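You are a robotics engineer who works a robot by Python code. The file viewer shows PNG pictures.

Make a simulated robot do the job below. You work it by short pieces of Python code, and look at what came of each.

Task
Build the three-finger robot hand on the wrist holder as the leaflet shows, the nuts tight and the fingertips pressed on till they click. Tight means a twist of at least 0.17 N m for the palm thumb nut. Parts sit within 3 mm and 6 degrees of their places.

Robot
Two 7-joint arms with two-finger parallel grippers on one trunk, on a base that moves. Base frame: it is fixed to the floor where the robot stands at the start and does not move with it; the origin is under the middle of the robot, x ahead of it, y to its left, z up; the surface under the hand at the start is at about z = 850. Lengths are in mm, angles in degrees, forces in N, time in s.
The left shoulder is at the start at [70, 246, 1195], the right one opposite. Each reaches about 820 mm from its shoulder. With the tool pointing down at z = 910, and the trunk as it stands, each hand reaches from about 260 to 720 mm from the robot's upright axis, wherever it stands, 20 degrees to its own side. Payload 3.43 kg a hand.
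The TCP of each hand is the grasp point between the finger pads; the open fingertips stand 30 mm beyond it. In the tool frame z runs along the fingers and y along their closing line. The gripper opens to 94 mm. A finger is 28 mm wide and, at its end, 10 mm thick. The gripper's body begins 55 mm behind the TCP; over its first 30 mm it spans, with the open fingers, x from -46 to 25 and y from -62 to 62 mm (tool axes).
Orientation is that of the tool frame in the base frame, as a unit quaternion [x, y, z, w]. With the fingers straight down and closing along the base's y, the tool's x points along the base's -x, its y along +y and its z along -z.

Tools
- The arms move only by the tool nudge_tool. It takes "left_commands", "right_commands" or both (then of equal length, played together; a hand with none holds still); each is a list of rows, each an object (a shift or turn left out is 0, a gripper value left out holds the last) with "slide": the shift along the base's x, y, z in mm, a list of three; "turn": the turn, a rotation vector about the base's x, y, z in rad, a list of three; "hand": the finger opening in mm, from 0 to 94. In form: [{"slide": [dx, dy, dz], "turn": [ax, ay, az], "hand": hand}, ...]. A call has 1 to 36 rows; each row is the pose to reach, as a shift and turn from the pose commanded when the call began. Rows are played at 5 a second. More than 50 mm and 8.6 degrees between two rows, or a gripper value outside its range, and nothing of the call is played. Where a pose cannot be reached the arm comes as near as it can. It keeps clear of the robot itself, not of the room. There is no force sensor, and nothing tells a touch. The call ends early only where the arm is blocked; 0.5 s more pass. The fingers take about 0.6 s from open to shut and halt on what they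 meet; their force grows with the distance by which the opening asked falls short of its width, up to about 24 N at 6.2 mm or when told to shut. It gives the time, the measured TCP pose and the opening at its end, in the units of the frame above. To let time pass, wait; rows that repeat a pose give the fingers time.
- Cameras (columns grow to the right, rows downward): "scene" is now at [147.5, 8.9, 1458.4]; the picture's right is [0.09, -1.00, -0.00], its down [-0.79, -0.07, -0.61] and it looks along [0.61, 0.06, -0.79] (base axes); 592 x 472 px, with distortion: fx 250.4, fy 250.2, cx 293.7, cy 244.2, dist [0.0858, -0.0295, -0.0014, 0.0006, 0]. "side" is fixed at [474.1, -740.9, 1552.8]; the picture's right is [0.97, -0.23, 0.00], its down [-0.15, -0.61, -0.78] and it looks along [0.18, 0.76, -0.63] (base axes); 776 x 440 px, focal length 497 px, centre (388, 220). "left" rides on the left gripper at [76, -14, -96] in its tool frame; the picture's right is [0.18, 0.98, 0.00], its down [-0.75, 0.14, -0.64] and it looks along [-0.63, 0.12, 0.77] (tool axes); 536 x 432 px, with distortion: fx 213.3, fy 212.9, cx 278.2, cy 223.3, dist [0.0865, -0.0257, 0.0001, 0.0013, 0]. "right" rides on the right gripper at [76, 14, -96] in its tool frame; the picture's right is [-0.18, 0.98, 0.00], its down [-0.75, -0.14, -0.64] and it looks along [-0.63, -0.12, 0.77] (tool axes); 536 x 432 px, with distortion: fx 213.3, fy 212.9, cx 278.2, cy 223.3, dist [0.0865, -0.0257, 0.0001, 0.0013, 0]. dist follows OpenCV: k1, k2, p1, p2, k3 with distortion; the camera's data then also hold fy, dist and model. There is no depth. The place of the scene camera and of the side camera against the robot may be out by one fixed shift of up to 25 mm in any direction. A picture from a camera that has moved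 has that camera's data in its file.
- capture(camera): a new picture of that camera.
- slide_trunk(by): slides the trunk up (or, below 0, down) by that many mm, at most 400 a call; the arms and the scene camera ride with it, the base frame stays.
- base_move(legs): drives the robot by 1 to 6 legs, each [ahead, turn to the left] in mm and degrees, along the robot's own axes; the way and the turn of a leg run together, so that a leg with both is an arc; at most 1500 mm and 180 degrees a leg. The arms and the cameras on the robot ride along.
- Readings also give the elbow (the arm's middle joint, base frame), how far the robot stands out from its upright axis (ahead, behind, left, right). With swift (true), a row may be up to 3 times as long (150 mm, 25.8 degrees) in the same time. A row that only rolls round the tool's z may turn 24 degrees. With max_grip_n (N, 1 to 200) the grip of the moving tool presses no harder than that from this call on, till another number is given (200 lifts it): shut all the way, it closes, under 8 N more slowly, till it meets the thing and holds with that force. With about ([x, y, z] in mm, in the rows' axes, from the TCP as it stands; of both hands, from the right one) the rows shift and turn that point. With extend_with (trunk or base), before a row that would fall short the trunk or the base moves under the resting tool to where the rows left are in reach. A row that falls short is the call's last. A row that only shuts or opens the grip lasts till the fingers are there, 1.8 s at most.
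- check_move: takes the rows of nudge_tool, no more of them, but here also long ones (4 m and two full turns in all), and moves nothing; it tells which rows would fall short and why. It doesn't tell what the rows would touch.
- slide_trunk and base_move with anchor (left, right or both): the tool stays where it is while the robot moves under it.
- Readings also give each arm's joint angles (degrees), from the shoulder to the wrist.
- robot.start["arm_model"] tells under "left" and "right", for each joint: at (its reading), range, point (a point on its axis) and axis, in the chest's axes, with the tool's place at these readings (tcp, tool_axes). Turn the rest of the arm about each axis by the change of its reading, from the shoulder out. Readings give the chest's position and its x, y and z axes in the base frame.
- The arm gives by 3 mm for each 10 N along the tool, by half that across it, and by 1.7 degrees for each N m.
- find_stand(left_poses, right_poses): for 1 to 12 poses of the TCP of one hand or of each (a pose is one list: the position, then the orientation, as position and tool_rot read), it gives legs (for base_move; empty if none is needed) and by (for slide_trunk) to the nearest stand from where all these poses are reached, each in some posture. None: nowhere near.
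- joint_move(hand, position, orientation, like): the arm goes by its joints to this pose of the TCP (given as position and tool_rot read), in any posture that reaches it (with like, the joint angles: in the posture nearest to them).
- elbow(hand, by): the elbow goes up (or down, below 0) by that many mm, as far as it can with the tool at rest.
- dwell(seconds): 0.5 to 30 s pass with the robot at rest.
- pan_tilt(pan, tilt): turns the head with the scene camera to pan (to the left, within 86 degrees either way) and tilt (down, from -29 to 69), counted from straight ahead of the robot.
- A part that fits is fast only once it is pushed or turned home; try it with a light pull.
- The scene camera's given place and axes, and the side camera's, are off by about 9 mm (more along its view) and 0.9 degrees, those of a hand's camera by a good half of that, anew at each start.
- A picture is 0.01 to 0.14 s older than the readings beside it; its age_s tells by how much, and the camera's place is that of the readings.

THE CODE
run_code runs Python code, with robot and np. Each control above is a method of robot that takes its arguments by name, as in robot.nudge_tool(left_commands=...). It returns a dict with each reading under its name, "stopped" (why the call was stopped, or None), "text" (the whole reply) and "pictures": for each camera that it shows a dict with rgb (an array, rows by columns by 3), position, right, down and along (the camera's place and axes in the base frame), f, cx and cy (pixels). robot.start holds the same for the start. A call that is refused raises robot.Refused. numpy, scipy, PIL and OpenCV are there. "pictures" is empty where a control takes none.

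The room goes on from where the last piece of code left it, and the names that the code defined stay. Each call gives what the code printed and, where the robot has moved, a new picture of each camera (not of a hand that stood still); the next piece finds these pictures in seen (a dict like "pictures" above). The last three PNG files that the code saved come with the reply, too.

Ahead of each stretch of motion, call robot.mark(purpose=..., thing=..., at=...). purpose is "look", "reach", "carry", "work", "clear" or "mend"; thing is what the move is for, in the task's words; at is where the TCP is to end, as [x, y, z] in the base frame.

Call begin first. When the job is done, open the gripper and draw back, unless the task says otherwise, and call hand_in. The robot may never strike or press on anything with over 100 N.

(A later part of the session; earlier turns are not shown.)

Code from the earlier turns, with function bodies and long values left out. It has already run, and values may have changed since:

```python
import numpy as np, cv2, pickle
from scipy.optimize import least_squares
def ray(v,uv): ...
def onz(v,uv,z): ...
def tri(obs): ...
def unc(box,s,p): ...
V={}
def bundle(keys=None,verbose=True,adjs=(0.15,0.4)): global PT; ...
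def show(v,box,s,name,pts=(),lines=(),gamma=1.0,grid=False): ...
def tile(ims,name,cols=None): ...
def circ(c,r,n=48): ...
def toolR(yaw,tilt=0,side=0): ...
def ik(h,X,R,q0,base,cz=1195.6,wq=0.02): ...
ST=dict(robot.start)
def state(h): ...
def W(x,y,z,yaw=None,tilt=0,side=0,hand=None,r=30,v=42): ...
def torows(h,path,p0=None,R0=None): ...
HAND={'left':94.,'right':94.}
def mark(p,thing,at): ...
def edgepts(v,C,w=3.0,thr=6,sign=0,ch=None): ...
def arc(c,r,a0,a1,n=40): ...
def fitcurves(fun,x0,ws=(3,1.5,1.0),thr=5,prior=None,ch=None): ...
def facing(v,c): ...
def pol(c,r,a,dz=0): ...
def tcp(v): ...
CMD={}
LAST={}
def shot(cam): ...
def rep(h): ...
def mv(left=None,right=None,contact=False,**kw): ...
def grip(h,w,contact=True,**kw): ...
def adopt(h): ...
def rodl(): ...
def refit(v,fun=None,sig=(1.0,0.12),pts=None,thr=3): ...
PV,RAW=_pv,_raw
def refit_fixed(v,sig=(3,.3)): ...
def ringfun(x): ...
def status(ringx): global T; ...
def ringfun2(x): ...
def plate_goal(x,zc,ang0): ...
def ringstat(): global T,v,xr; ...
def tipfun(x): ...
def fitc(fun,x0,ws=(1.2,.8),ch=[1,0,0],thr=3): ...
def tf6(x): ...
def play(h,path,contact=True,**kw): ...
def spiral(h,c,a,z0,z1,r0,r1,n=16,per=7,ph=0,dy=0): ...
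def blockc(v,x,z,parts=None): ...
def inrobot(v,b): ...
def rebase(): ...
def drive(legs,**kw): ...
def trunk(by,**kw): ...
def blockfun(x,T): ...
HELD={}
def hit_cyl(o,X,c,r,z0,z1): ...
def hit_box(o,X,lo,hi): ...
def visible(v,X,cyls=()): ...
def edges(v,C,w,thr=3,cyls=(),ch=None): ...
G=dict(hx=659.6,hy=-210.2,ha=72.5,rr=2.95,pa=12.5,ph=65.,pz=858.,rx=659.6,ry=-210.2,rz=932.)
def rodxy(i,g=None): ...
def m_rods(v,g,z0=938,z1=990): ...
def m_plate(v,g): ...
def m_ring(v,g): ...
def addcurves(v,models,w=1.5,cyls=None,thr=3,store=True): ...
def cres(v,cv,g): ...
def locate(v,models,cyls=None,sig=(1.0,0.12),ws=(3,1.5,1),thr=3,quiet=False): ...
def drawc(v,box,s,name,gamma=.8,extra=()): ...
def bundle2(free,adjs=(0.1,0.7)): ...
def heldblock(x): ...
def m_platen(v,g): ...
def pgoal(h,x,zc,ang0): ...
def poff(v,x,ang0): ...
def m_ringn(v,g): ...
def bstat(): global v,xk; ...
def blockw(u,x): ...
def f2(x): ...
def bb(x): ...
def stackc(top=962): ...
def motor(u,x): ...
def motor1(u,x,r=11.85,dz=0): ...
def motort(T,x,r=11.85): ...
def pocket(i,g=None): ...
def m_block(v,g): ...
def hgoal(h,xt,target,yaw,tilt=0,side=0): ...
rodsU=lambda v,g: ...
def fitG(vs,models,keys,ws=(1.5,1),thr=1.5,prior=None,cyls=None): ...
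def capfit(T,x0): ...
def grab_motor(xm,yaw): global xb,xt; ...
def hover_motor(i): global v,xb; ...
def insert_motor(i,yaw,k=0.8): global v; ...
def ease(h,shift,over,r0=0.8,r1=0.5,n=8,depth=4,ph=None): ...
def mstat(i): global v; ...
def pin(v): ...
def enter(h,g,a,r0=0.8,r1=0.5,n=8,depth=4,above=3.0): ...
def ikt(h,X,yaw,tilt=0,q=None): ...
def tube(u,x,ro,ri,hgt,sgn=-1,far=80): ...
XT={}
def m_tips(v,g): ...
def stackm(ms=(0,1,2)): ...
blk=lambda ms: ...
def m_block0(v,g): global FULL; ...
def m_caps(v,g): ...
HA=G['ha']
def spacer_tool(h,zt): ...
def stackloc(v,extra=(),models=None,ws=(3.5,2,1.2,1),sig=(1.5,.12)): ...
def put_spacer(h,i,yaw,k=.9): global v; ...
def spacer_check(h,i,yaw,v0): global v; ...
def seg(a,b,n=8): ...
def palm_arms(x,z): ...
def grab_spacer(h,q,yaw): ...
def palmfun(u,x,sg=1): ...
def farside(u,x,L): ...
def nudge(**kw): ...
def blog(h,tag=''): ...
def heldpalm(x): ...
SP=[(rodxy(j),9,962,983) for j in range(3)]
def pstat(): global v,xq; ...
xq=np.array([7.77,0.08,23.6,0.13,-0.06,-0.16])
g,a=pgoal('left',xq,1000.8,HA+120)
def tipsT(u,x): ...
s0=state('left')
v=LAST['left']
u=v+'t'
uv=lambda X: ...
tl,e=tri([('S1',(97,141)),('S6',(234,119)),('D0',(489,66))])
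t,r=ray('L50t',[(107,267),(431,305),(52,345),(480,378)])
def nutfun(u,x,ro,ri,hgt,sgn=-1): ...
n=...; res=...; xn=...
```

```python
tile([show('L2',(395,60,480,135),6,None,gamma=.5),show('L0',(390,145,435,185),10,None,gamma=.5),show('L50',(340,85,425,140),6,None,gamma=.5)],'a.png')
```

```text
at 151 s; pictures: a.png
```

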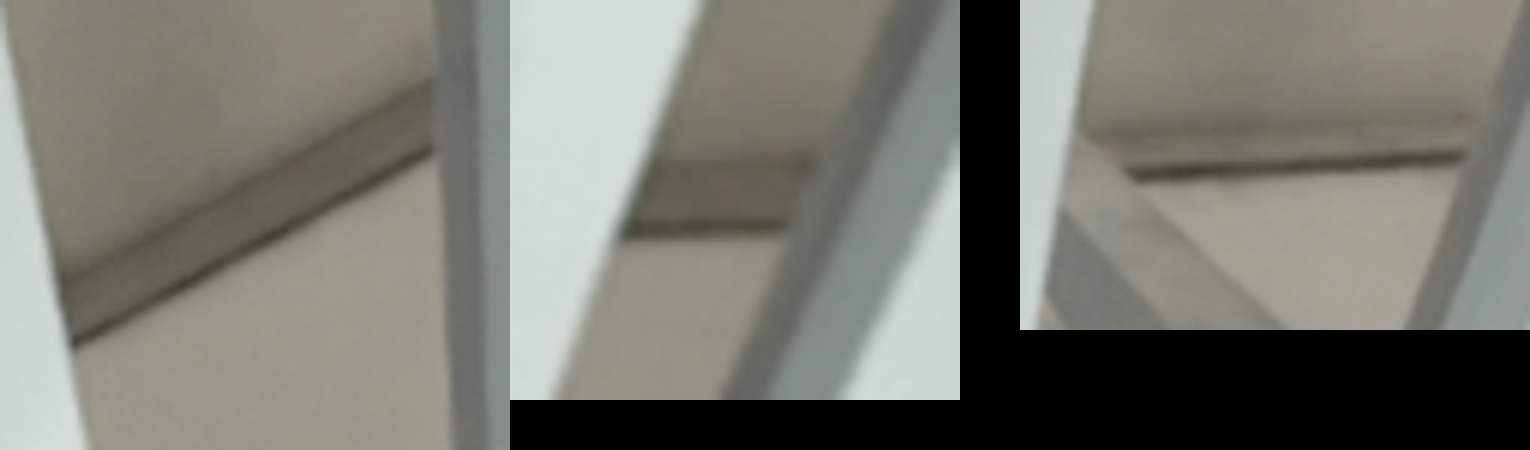

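```python
O=[('L2',(395,60),6,(250,180),(250,250)),('L0',(390,145),10,(220,160),(190,237)),('L50',(340,85),6,(260,128),(270,173))]
for u,b,s_,p0,p1 in O: print(u,uv(onz(u,unc(b,s_,p0),0)),[uv(onz(u,unc(b,s_,p1),z))[0] for z in(60,80,100)])
nR=np.array([1009.5,353,861.7])
for yaw in(12,-20,40):
    for z in(880,915,1000):
        q,e,pts=ik('left',[nR[0],nR[1],z],toolR(yaw),[149,109,41,76,-69,-115,38],ST['robot x, y, heading'],1197)
        A,B=pts[3],pts[5]; t=np.linspace(0,1,50)[:,None]; Ln=A+t*(B-A); Ed=np.linspace([813,248,850],tl,40)
        print(yaw,z,q.round(),round(e),'elbow',A.round(),'forearm to leaflet edge',np.linalg.norm(Ln[:,None]-Ed[None],axis=2).min().round())
```

```text
L2 [1101.  703.    0.] [np.float64(1119.0), np.float64(1110.0), np.float64(1100.0)]
L0 [1100.  839.    0.] [np.float64(1121.0), np.float64(1111.0), np.float64(1101.0)]
L50 [1098.  679.    0.] [np.float64(1112.0), np.float64(1107.0), np.float64(1103.0)]
12 880 [ 89.  60.  54.  36. -36. -82.  31.] 0 elbow [ 695.  302. 1177.] forearm to leaflet edge 59.0
12 915 [ 97.  63.  51.  41. -38. -85.  34.] 0 elbow [ 689.  313. 1197.] forearm to leaflet edge 62.0
12 1000 [112.  66.  49.  46. -39. -98.  42.] 0 elbow [ 677.  327. 1230.] forearm to leaflet edge 107.0
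-20 880 [ 88.  61.  57.  36. -38. -82.  -1.] 0 elbow [ 694.  303. 1175.] forearm to leaflet edge 60.0
-20 915 [ 96.  63.  54.  41. -39. -86.   3.] 0 elbow [ 688.  314. 1194.] forearm to leaflet edge 62.0
-20 1000 [110.  66.  52.  46. -40. -98.  11.] 0 elbow [ 677.  328. 1227.] forearm to leaflet edge 107.0
40 880 [ 90.  60.  52.  36. -34. -81.  58.] 0 elbow [ 696.  301. 1178.] forearm to leaflet edge 59.0
40 915 [ 98.  63.  49.  41. -36. -85.  62.] 0 elbow [ 690.  312. 1199.] forearm to leaflet edge 62.0
40 1000 [113.  65.  46.  46. -38. -97.  69.] 0 elbow [ 677.  326. 1233.] forearm to leaflet edge 107.0
at 151 s; pictures: none, as the robot has not moved
```

```python
s0=state('left'); mark('clear','palm plate',[s0[0],s0[1],1060])
mv(left=[W(s0[0],s0[1]+.3,1014.3,*s0[3:],hand=92,v=2)],contact=True)
nM=PT['nM']; mark('reach','thumb nut',[nM[0],nM[1],881])
mv(left=[W(s0[0],s0[1]+.3,1066,12.6,r=20,v=30),W(735,40,1030,12,hand=42,r=70),W(nM[0],nM[1],950,12,r=20),W(nM[0],nM[1],908,12,v=22)])
v=LAST['left']
xn,res,n=fitcurves(lambda x:nutfun(v,[x[0],x[1],861.7],x[2],x[3],0),[nM[0],nM[1],11.2,3.3],ws=(4,2,1)); print(xn,res,n)
sv=shot('scene'); dv=shot('side')
tile([show(v,(245,140,310,205),8,None,lines=[C for _,C in nutfun(v,[*xn[:2],861.7],*xn[2:],13)]),show(sv,(270,250,345,325),7,None),show('L65',(295,270,335,300),12,None)],'a.png')
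```

```text
L73  [ 667.33 -208.1  1014.3    12.6    -0.16   -0.06] dev [ 0.14  0.41 -0.44] [-0.1   0.15 -0.5 ] gap 92.6 q [120  18  61 106 -43 -78 135] cz 1196.1 t 151.9
L74  [752.86 113.93 908.91  11.85  -0.22  -0.02] dev [-2.63 -0.3   1.04] [-0.07  0.24 -0.17] gap 42.5 q [128  87  34 129 -74 -89 105] cz 1195.6 t 155.3
[755.59 114.77  11.34   3.24] 0.11241916949719612 57
at 155 s; pictures: scene, left, side, a.png
```

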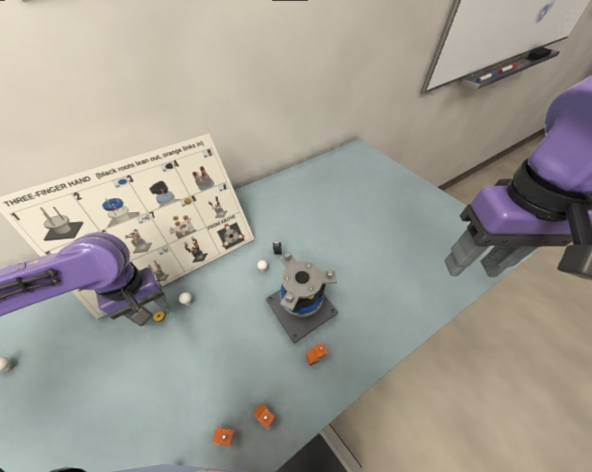

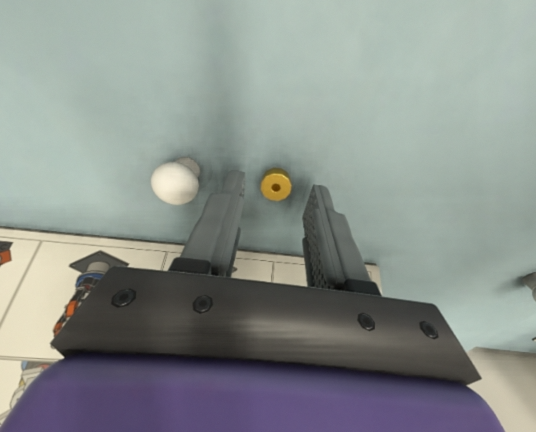

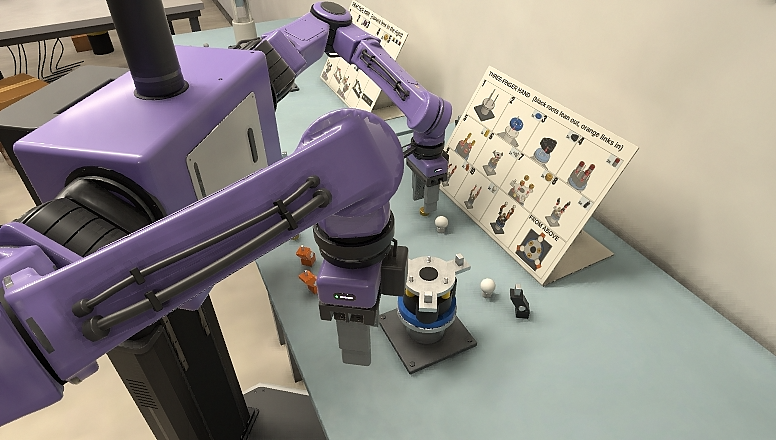

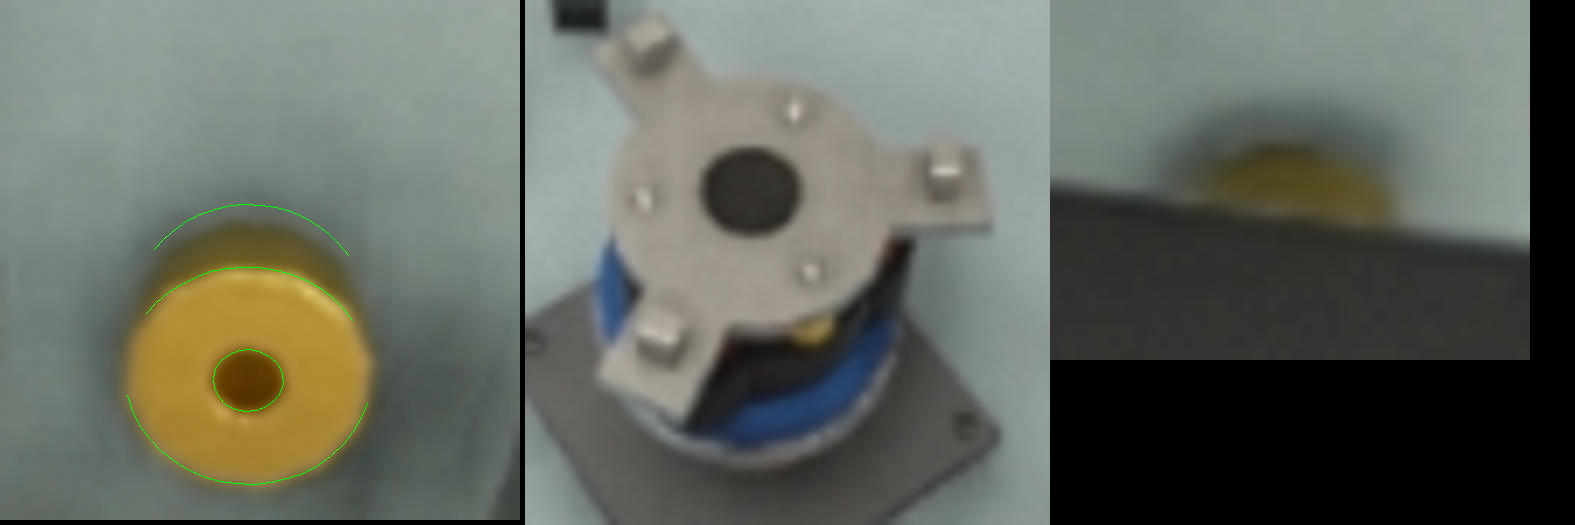

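```python
def poly12(c,r,ph,a0,a1,n=60):
    a=np.linspace(a0,a1,n); d=(a-ph+15)%30-15; rr=r/np.cos(np.radians(d))
    return np.array(c,float)+np.c_[rr*np.cos(np.radians(a)),rr*np.sin(np.radians(a)),0*a]
def nutphase(u,c,span=((75,285),),ch=[1,.3,-1.3]):
    """angle of a flat's normal (mod 30) from the outline of the top face"""
    fa=facing(u,c); A=[];Rr=[]
    for a0,a1 in span:
        C=arc(c,11.3,fa+a0,fa+a1,int((a1-a0)/2.5)); e,N,ok,m=edgepts(u,C,2,4,ch=ch); Wp=onz(u,e[ok],c[2])-c
        A+=list(np.arctan2(Wp[:,1],Wp[:,0])); Rr+=list(np.hypot(Wp[:,0],Wp[:,1]))
    A=np.array(A);Rr=np.array(Rr); M=np.c_[np.ones(len(A)),np.cos(A),np.sin(A),np.cos(2*A),np.sin(2*A),np.cos(12*A),np.sin(12*A)]
    k=least_squares(lambda k:M@k-Rr,np.r_[11.3,np.zeros(6)],loss='cauchy',f_scale=.15).x
    return (np.degrees(np.arctan2(-k[6],-k[5]))/12)%30,np.hypot(k[5],k[6]),k[0]
ph=nutphase(v,np.r_[xn[:2],861.7]); print(ph)
yaw=min([ph[0]+30*k for k in range(-2,3)],key=lambda y:abs(y-20)); print(yaw)
mv(left=[W(xn[0],xn[1],895,yaw,r=5,v=12),W(xn[0],xn[1],882,yaw,v=7)]); grip('left',0)
def nut_tool(h,zt,x0=(0,0)):
    T=LAST[h]+'t'
    def fn(x):
        c=[x[0],x[1],zt]; a=facing(T,c); return [(T,circ(c,3.25,20)),(T,arc(c,11.3,a+140,a+220,20)),(T,arc(c,11.2,a-40,a+40,16))]
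    x,res,n=fitcurves(fn,x0,ws=(2,1.2,1)); print(h,'nut',x,round(zt,2),res,n); return np.r_[x,zt]
XT['left']=nut_tool('left',CMD['left'][0][2]-861.7)
show(LAST['left'],(245,165,310,230),8,'a.png');
```

```text
(np.float64(16.34418398109164), np.float64(0.08564230505688068), np.float64(11.205235751723848))
16.34418398109164
L75  [757.62 115.55 880.9   16.15   0.03  -0.05] dev [ 3.06  1.17 -1.66] [-0.06 -0.07 -0.31] gap 42.5 q [124  84  31 126 -79 -81 107] cz 1195.6 t 156.8
L76  [757.62 115.55 880.9   16.15   0.03  -0.05] dev [ 0.99  0.59 -0.46] [-0.03 -0.02 -0.12] gap 21.5 q [124  84  31 126 -79 -81 107] cz 1195.6 t 157.3
left nut [2.36 0.22] 19.2 0.20798557076378277 54
at 157 s; pictures: scene, left, side, a.png
```

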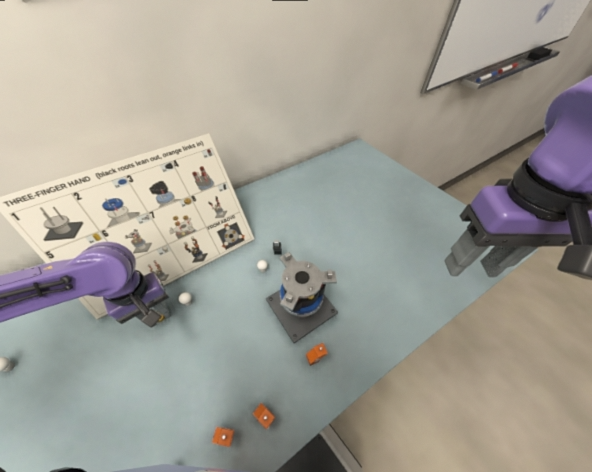

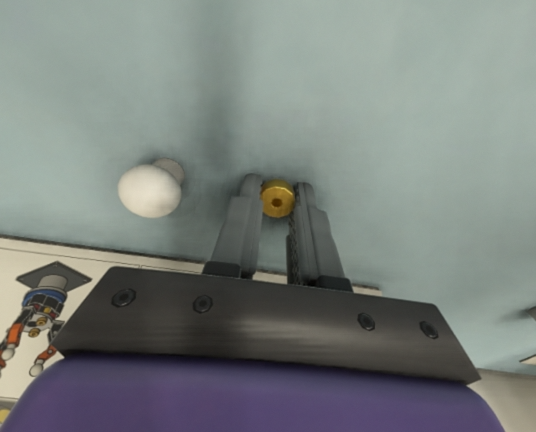

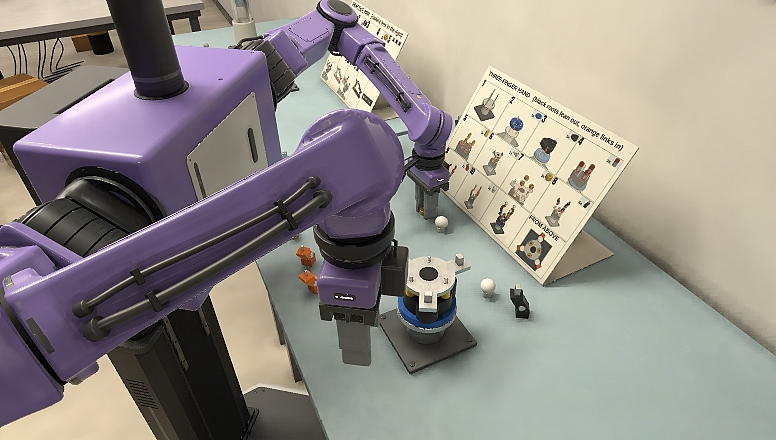

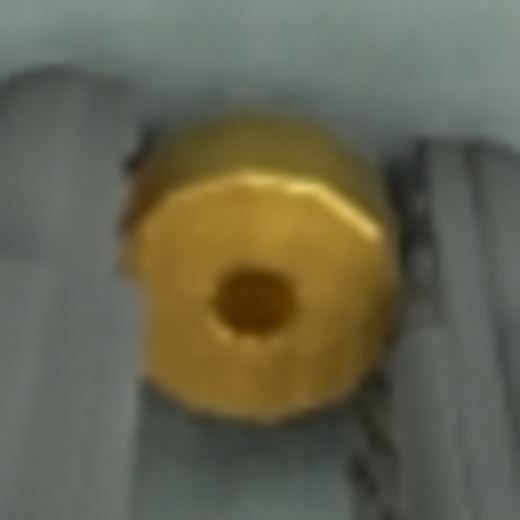

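```python
u='L68t'; xd,res,n=fitcurves(lambda x:[(u,arc([xq[0],xq[1],x[0]],x[1],75,285,30))],[23,14],ws=(2,1)); print('dot',xd,res)
G.update(ax=659.7,ay=-210.0,aa=72.4,az=990.5,dz=991.2,dr=float(xd[1]))
_K={}
def m_palm(v,g):
    x=[g['ax'],g['ay'],g['az'],g['aa']]; L=palmfun(v,x)
    if v not in _K: _K[v]=[k for k in farside(v,x,L) if k%5]
    a=facing(v,[G['ax'],G['ay']]); return [L[k][1] for k in _K[v]]+[arc([g['ax'],g['ay'],g['dz']],g['dr'],a+60,a+300,30)]
NUTS=[]
def stackp():
    c=[G['ax'],G['ay'],0]
    return stackm()+SP+[(c,41,982,990)]+[(pol(c,r_,G['aa']+60+120*i),12.5,982,990) for i in range(3) for r_ in(46,58)]+[(pol(c,58,G['aa']+60+120*i),8.5,990,1005.5) for i in range(3)]+[(rodxy(i),12.5,992,1005) for i in NUTS]
def palmloc(v,extra=(),ws=(3.5,2,1.2,1),sig=(1.5,.12),quiet=False):
    locate(v,[m_plate,m_platen,m_palm,m_tipsN],cyls=stackp()+list(extra),ws=ws,thr=2.5,sig=sig,quiet=quiet)
def m_tipsN(v,g): return [C for i,C in enumerate(m_tips(v,g)) if i not in NUTS]
h='left'; HN=13.5; xb=XT[h]+[0,0,HN]; g=hgoal(h,xb,[*rodxy(2)[:2],1005],35)
mark('carry','thumb nut',[g[0],g[1],1030])
L_=[W(755,110,960,17,r=40),W(715,-40,1062,25,r=70),W(g[0],g[1],1066,35,r=22,v=30),W(*g,35,v=8)]
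r=mv(left=L_,check=True)
if 'every row' in r['text']:
    mv(left=L_); v=LAST[h]; HELD[v]=[(XT[h][:2],13,XT[h][2]-1,XT[h][2]+14)]
    palmloc(v); p,R=tcp(v); print('off',p+R@xb-[*rodxy(2)[:2],1000]); blog(h); nut_tool(h,XT[h][2],XT[h][:2])
    drawc(v,(170,60,420,280),4,'a.png',gamma=1.2)
```

```text
dot [21.48 14.88] 0.06647966379735071
17 rows; every row is in reach
L77  [ 683.24 -231.43 1037.53   35.3    -0.06    0.17] dev [ 0.67  0.37 -0.2 ] [0.12 0.17 0.34] gap 21.5 q [123  13  60  98 -36 -80 153] cz 1198.0 t 161.3
L77 adj [0.06 0.01 0.14] [ 0.51 -0.94 -0.26] n 102 res 0.23 tcp [ 683.6  -232.14 1037.32] [35.43 -0.04  0.22]
off [ 0.86 -0.33  4.62]
bias [-0.1   0.34 -0.46] mean [-0.44  0.29 -0.17]
left nut [2.34 0.15] 19.2 0.23028956279915114 57
at 161 s; pictures: scene, left, side, a.png
```

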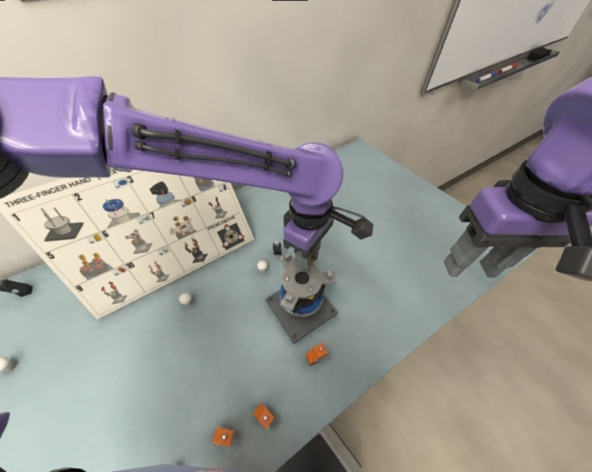

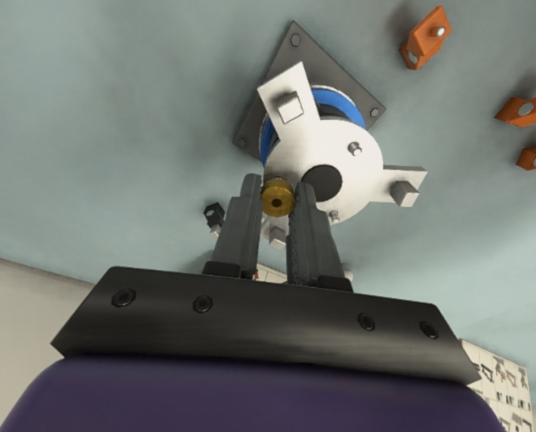

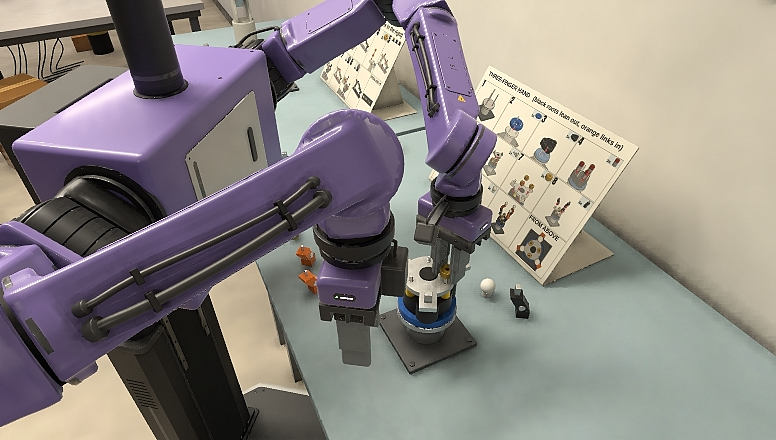

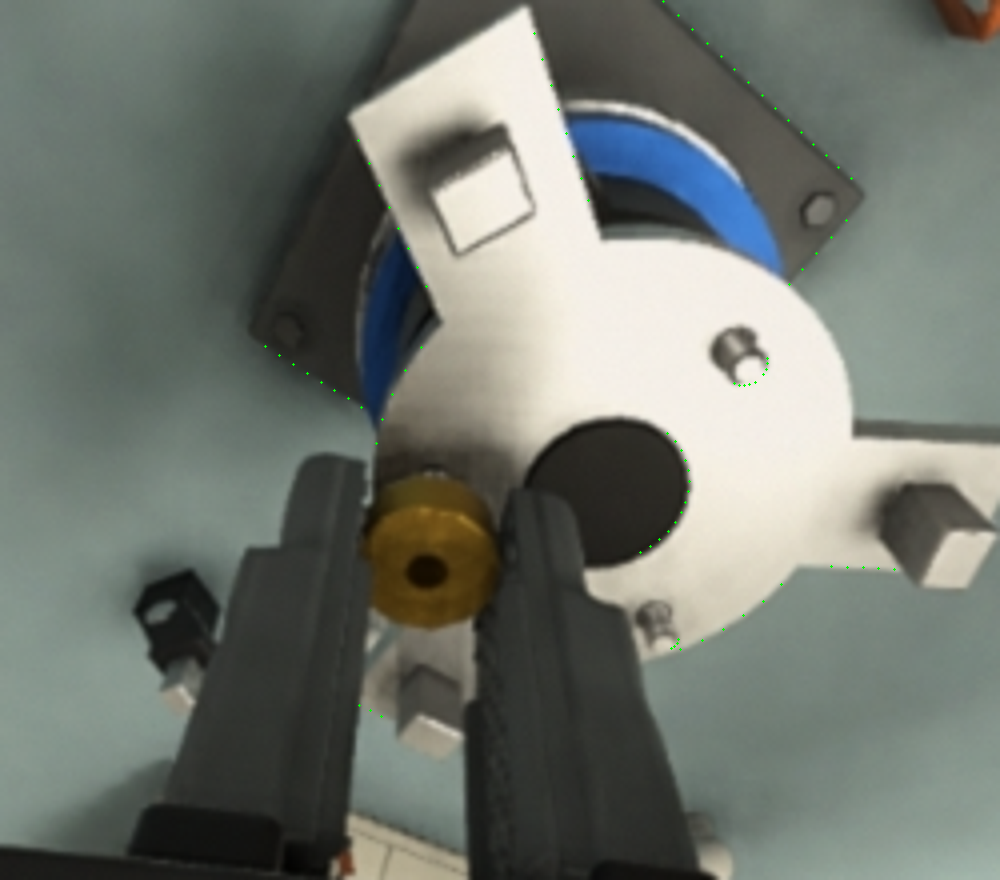

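```python
G['dz']=992.5
palmloc(v,ws=(1.5,1)); p,R=tcp(v); print('off',p+R@xb-[*rodxy(2)[:2],1000])
adopt(h); g=hgoal(h,xb,[*rodxy(2)[:2],1000],35); print(g)
mv(left=[W(g[0],g[1],g[2]+1.5,35,r=1,v=3),W(g[0],g[1],g[2]-4,35,v=2.5)],contact=True)
def nstat(h,i,zt=None):
    global v
    v=LAST[h]; HELD[v]=[(XT[h][:2],13,XT[h][2]-1,XT[h][2]+14)]
    palmloc(v,ws=(3,1.5,1)); p,R=tcp(v); x=nut_tool(h,XT[h][2] if zt is None else zt,XT[h][:2]); print('nut top',p+R@x-[*rodxy(i)[:2],0]); blog(h)
nstat(h,2)
dv=shot('side'); tile([show(v,(240,160,320,235),7,None),show(dv,(420,250,470,295),11,None)],'a.png')
```

```text
L77 adj [0.02 0.   0.2 ] [ 0.57 -0.72 -0.2 ] n 102 res 0.16 tcp [ 683.6  -231.93 1037.34] [35.5  -0.06  0.19]
off [ 0.87 -0.13  4.64]
adopted [ 683.6  -231.93 1037.34   35.5    -0.06    0.19]
[ 682.66 -231.74 1032.7 ]
L78  [ 682.66 -231.74 1028.7    35.     -0.      0.  ] dev [ 0.2  -0.08  1.07] [ 0.24  0.04 -0.16] gap 21.5 q [122  13  60  99 -37 -79 153] cz 1198.0 t 162.5
L78 adj [-0.1   0.08  0.17] [ 0.38 -0.11  0.16] n 95 res 0.14 tcp [ 682.94 -231.94 1029.76] [35.01 -0.01  0.18]
left nut [2.35 0.15] 19.2 0.1474782934234719 57
nut top [   0.29   -0.2  1010.56]
bias [0.19 0.36 0.63] mean [-0.23  0.31  0.1 ]
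at 162 s; pictures: scene, left, side, a.png
```

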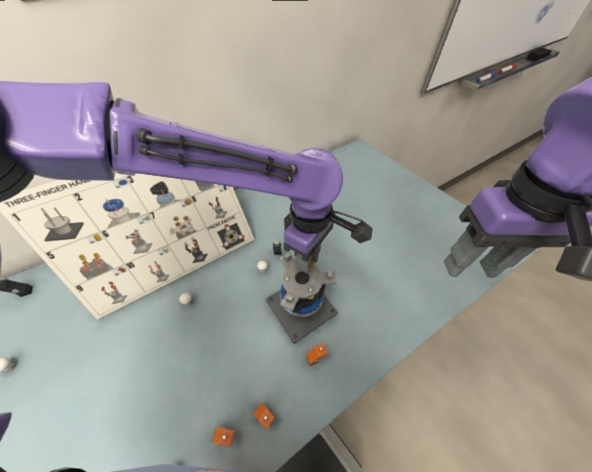

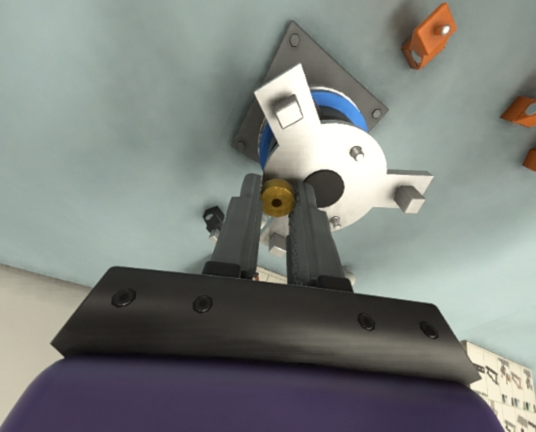

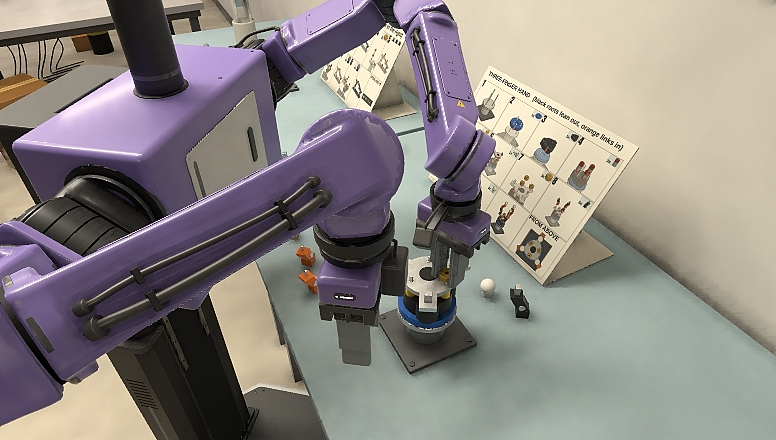

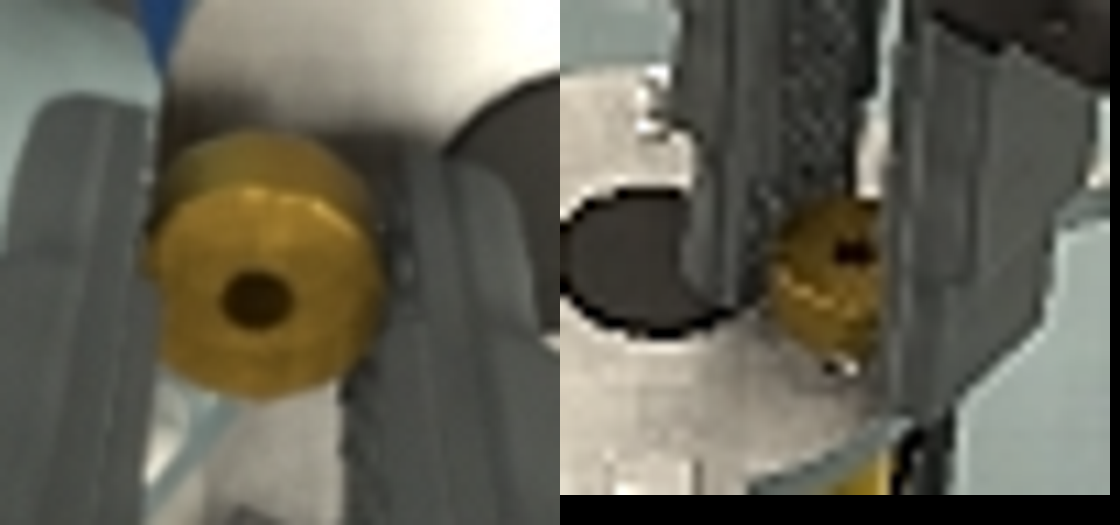

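```python
def turn_about(h,y1,z1,step=8.4,z0=None,ramp=3):
    """roll about the held nut's axis to yaw y1; z goes to z0 at once, then on to z1"""
    s0=state(h); c=s0[:3]+toolR(*s0[3:])@XT[h]; n=int(np.ceil(abs(y1-s0[3])/step)); z0=s0[2] if z0 is None else z0; rows=[]
    for k in range(1,n+1):
        y=s0[3]+(y1-s0[3])*k/n; o=toolR(y,*s0[4:])@XT[h]
        rows.append([c[0]-o[0],c[1]-o[1],s0[2]+(z0-s0[2])*min(1,k/ramp)+(z1-z0)*k/n,y,*s0[4:],HAND[h]])
    return rows
mark('work','thumb nut',[678.6,-234,1027])
s0=state(h); CMD[h]=(CMD[h][0]+[0.2,-0.1,0],CMD[h][1])
rows=turn_about(h,-145,1026.5,z0=1027.2)
print(robot.check_move(left_commands=torows(h,np.array(rows)))['text'][:300])
play(h,rows); nstat(h,2)
```

```text
every row is in reach
L79  [ 678.74 -234.2  1026.5  -145.     -0.      0.  ] dev [-1.08 -0.47 -0.02] [-0.1   0.06 -0.57] gap 21.5 q [  90   20   93   99  -52 -113   -4] cz 1198.2 t 167.4
L79 adj [-0.23  0.88  0.04] [ 1.81  0.68 -2.48] n 110 res 0.21 tcp [ 678.05 -234.41 1025.07] [-145.53    0.96   -0.26]
left nut [2.32 0.01] 19.2 0.11796588077364388 54
nut top [  -0.94   -0.29 1005.83]
bias [-0.59  0.26 -1.86] mean [-0.32  0.3  -0.39]
at 167 s; pictures: scene, left, side
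```

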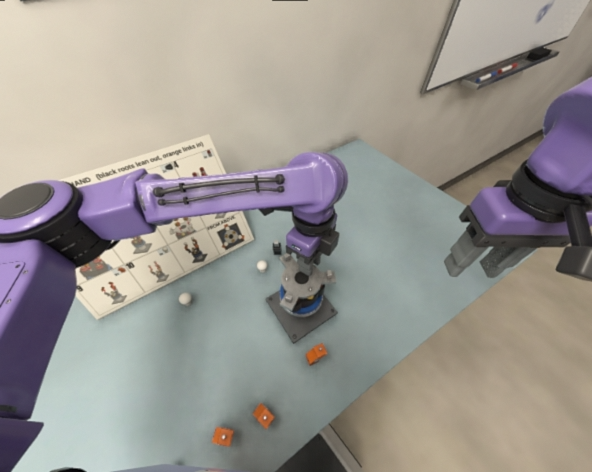

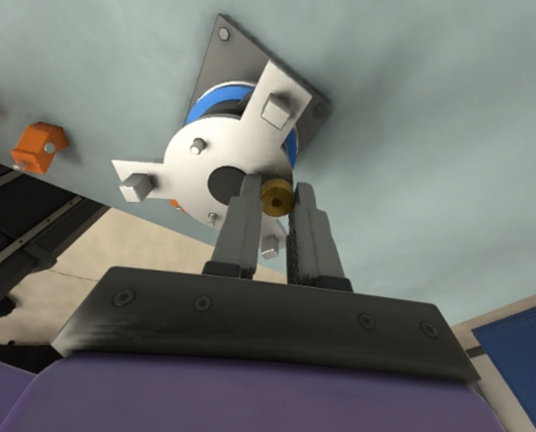

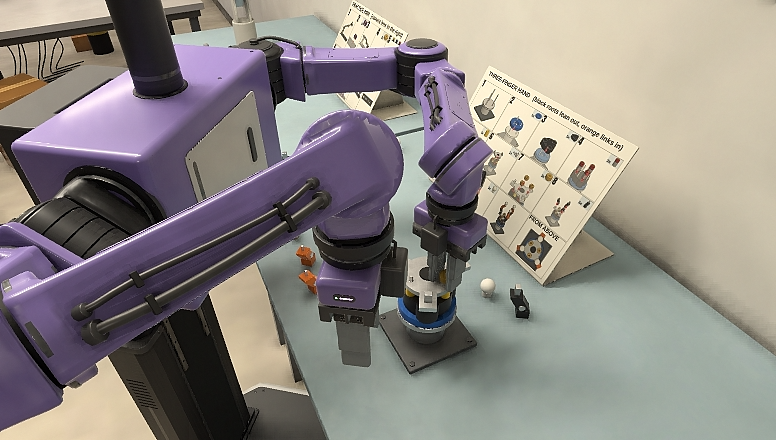

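```python
V[v].pop('adj'); locate(v,[m_palm,m_tipsN],cyls=stackp(),ws=(3,1.5,1),thr=2.5,sig=(1.5,.12)); p,R=tcp(v); print('nut top',p+R@XT[h]-[*rodxy(2)[:2],0])
addcurves(v,[m_plate,m_platen,m_palm,m_tipsN],2.5,stackp(),2.5)
dv=shot('side'); tile([drawc(v,(105,5,345,265),3.8,None),show(dv,(405,240,475,310),12,None)],'a.png')
```

```text
L79 adj [-0.01  0.06  0.26] [ 0.25  0.5  -0.63] n 63 res 0.14 tcp [ 678.05 -234.43 1025.92] [-145.32    0.16    0.02]
nut top [  -0.51   -0.38 1006.71]
at 167 s; pictures: a.png
```

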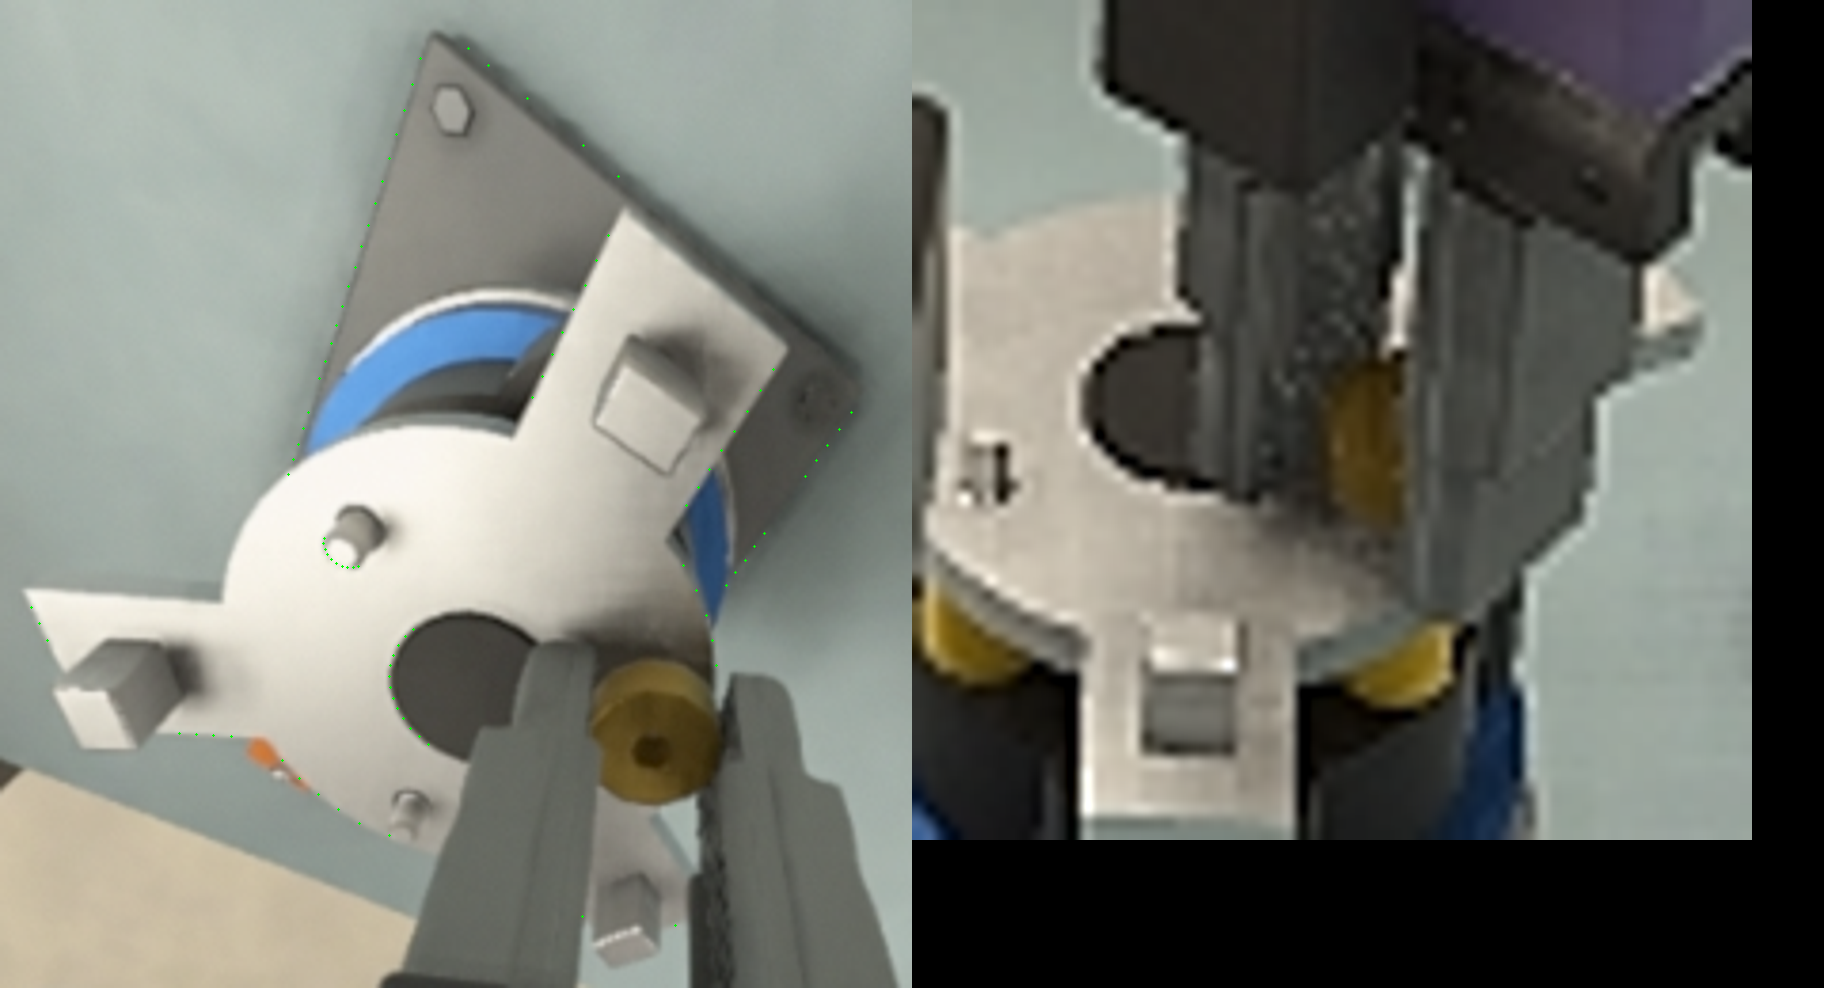

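```python
def palmloc(v,extra=(),ws=(3.5,2,1.2,1),sig=(1.5,.12),quiet=False):
    locate(v,[m_plate,m_palm,m_tipsN],cyls=stackp()+list(extra),ws=ws,thr=2.5,sig=sig,quiet=quiet)
s0=state(h)
mv(left=[W(s0[0]+.4,s0[1]+.3,s0[2]-4,-145,v=2.5)],contact=True); nstat(h,2)
```

```text
L80  [ 679.14 -233.9  1022.5  -145.     -0.      0.  ] dev [-1.5  -0.74  3.98] [-0.11  0.04 -0.57] gap 21.5 q [  90   20   92   99  -52 -113   -4] cz 1198.0 t 168.0
L80 adj [-0.13  0.07  0.19] [ 0.34  0.69 -0.63] n 91 res 0.16 tcp [ 678.04 -234.35 1026.04] [-145.37    0.23    0.13]
left nut [2.33 0.06] 19.2 0.10563713494384959 53
nut top [  -0.65   -0.24 1006.83]
bias [-0.99  0.01  3.12] mean [-0.45  0.24  0.31]
at 168 s; pictures: scene, side
```

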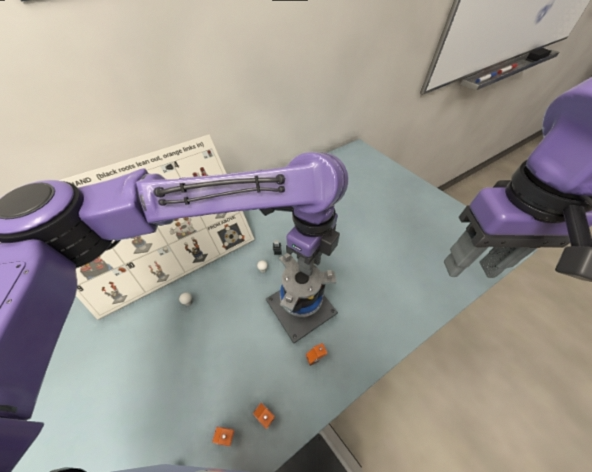

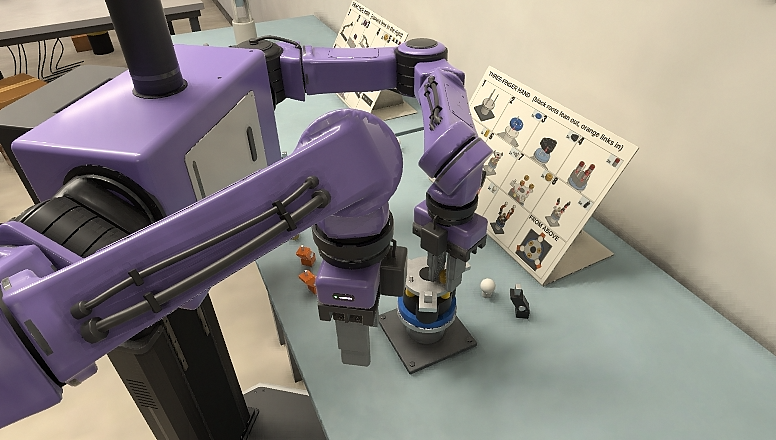

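```python
print({k:v_ for k,v_ in ST.items() if 'allow' in k})
CMD[h]=(CMD[h][0]+[-0.3,-0.2,0],CMD[h][1])
rows=turn_about(h,-290,1023.0,z0=1024.0,step=8.4)
r=robot.check_move(left_commands=torows(h,np.array(rows))); print(r['text'][:300])
if 'every row' in r['text']:
    play(h,rows); nstat(h,2)
    print(nutphase('L80t',XT[h],((135,225),(-45,45))),nutphase(v+'t',XT[h],((135,225),(-45,45))))
    tile([show(u,(250,170,305,225),9,None,gamma=.7) for u in('L78','L80',v)],'a.png')
```

```text
{"left joints allow a turn about the tool's z of": [190.0, -240.0], "right joints allow a turn about the tool's z of": [340.0, 0.0]}
every row is in reach
L81  [ 681.91 -230.77 1023.   -290.     -0.      0.  ] dev [-0.14  1.01  2.8 ] [ 0.25  0.08 -0.46] gap 21.5 q [  72   17  111   99  -52 -138 -137] cz 1196.4 t 172.2
L81 adj [0.03 0.03 0.14] [ 0.61 -1.44  0.41] n 52 res 0.12 tcp [ 682.15 -231.12 1026.25] [-290.33    0.23    0.2 ]
left nut [2.4  0.22] 19.2 0.14353850335610757 52
nut top [   0.48   -0.27 1007.04]
bias [ 0.05 -0.08  2.82] mean [-0.37  0.19  0.73]
(np.float64(28.976979555723407), np.float64(0.12528434802656224), np.float64(10.81090399154534)) (np.float64(28.074570047939794), np.float64(0.07016347667348037), np.float64(11.275571089589402))
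at 172 s; pictures: scene, left, side, a.png
```

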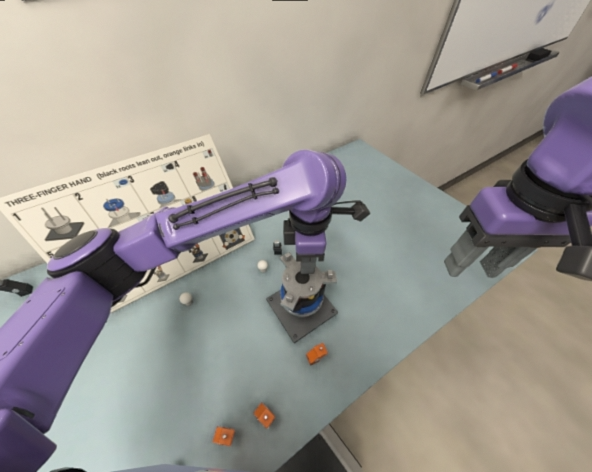

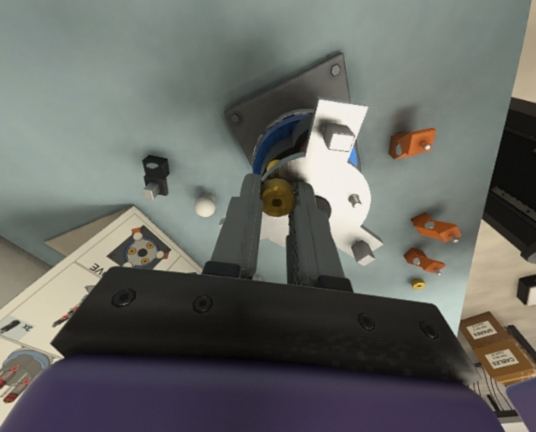

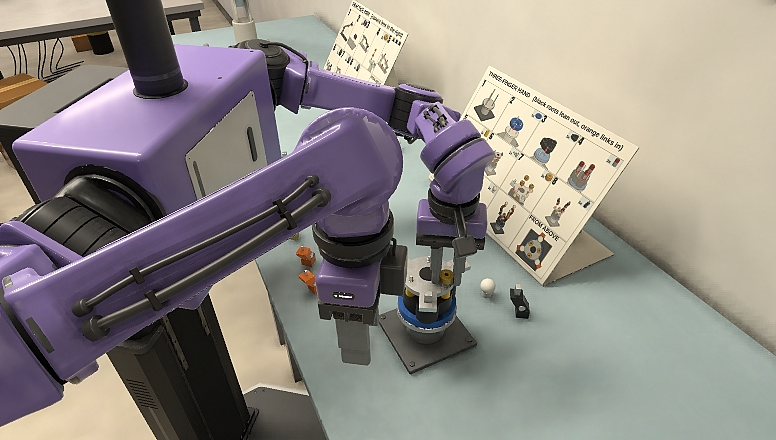

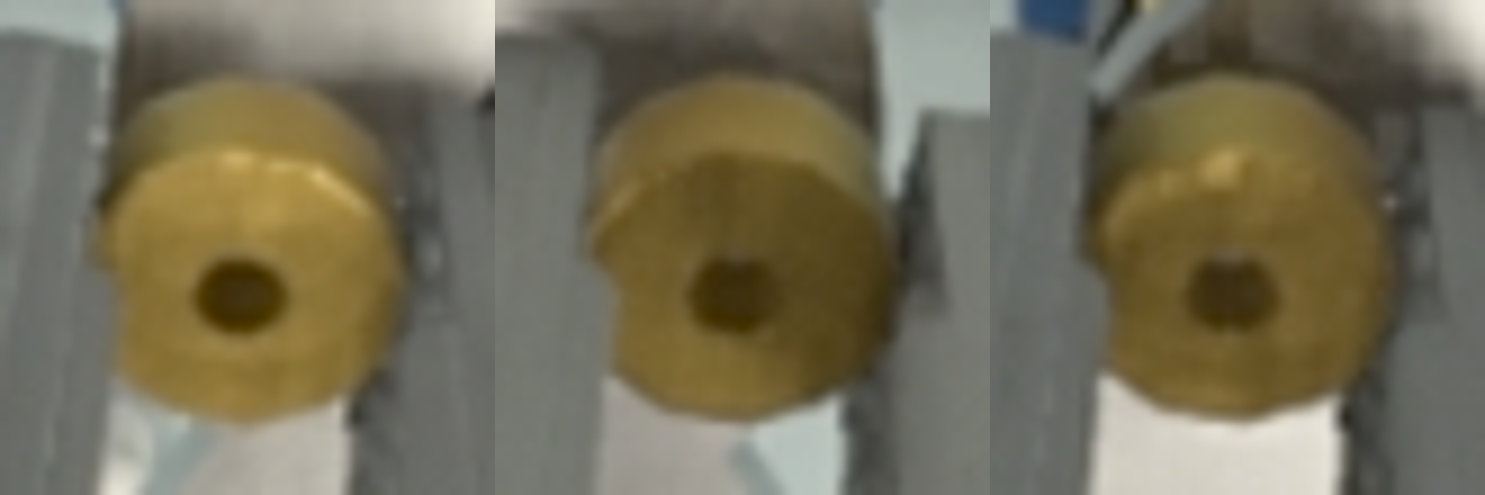

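```python
s0=state(h)
mv(left=[W(s0[0],s0[1],1029.5,s0[3],v=3)],contact=True); nstat(h,2)
```

```text
L82  [ 681.91 -230.77 1029.5  -290.     -0.      0.  ] dev [-0.12  0.97 -3.7 ] [ 0.28  0.09 -0.52] gap 21.5 q [  73   18  111   99  -52 -137 -136] cz 1197.9 t 173.0
L82 adj [0.05 0.03 0.09] [ 0.44 -1.13  0.22] n 53 res 0.15 tcp [ 682.04 -230.84 1026.08] [-290.43    0.27    0.23]
left nut [2.39 0.24] 19.2 0.12710737516912282 52
nut top [   0.35    0.04 1006.86]
bias [-0.06  0.2  -3.85] mean [-0.33  0.19  0.08]
at 173 s; pictures: scene, side
```

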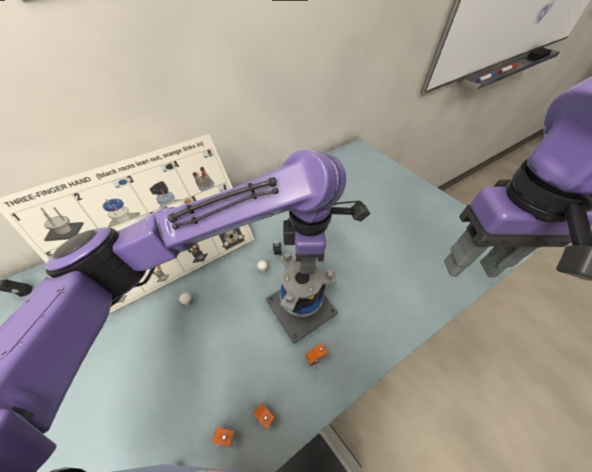

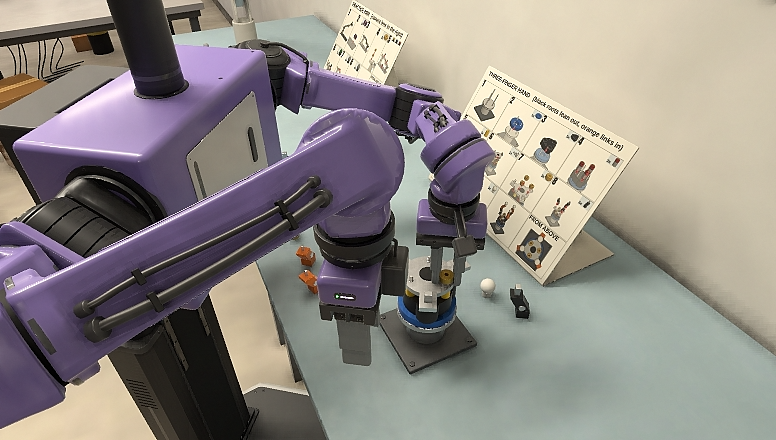

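```python
def roll_rows(p,y0,y1,hand,step=23.6):
    n=int(np.ceil(abs(y1-y0)/step)); return [[*p,y0+(y1-y0)*k/n,0,0,hand] for k in range(1,n+1)]
s0=state(h); pc=np.array([680.8,-232.7,1026.0])
rows=[[s0[0],s0[1],1026.2,s0[3],0,0,0],[s0[0],s0[1],1026.2,s0[3],0,0,32],[*pc,s0[3],0,0,32]]+roll_rows(pc,s0[3],40,32)
try:
    play(h,rows,contact=False)
    v=LAST[h]; NUTS=[2]; HELD[v]=[]; palmloc(v); blog(h)
    def nutw(u,i,z0):
        def fn(x):
            a=facing(u,x); return [(u,circ(x,3.25,20)),(u,arc(x,11.3,a+110,a+250,24)),(u,arc(x,11.2,a-50,a+50,16))]
        c=rodxy(i); x,res,n=fitcurves(lambda x:fn([c[0],c[1],x[0]]),[z0],ws=(2,1.2,1)); print('nut top z',x,res,n,'phase',np.round(nutphase(u,[c[0],c[1],x[0]]),2)); return x[0]
    nutw(v,2,1006.8)
    show(v,(235,150,325,235),7,'a.png',gamma=.8)
except robot.Refused as e: print(e)
```

```text
L83  [ 680.16 -232.71 1026.08   39.88    0.03    0.04] dev [-0.98 -0.02  0.13] [ 0.08  0.01 -0.19] gap 31.5 q [128   9  53  99 -32 -72 152] cz 1197.9 t 177.2
L83 adj [0.09 0.02 0.  ] [ 0.55 -0.77  0.18] n 93 res 0.15 tcp [ 680.67 -233.32 1026.34] [39.89  0.07  0.13]
bias [-0.33 -0.36 -0.09] mean [-0.33  0.12  0.05]
nut top z [1007.51] 0.23474421222344855 61 phase [10.89  0.05 11.08]
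at 177 s; pictures: scene, left, side, a.png
```

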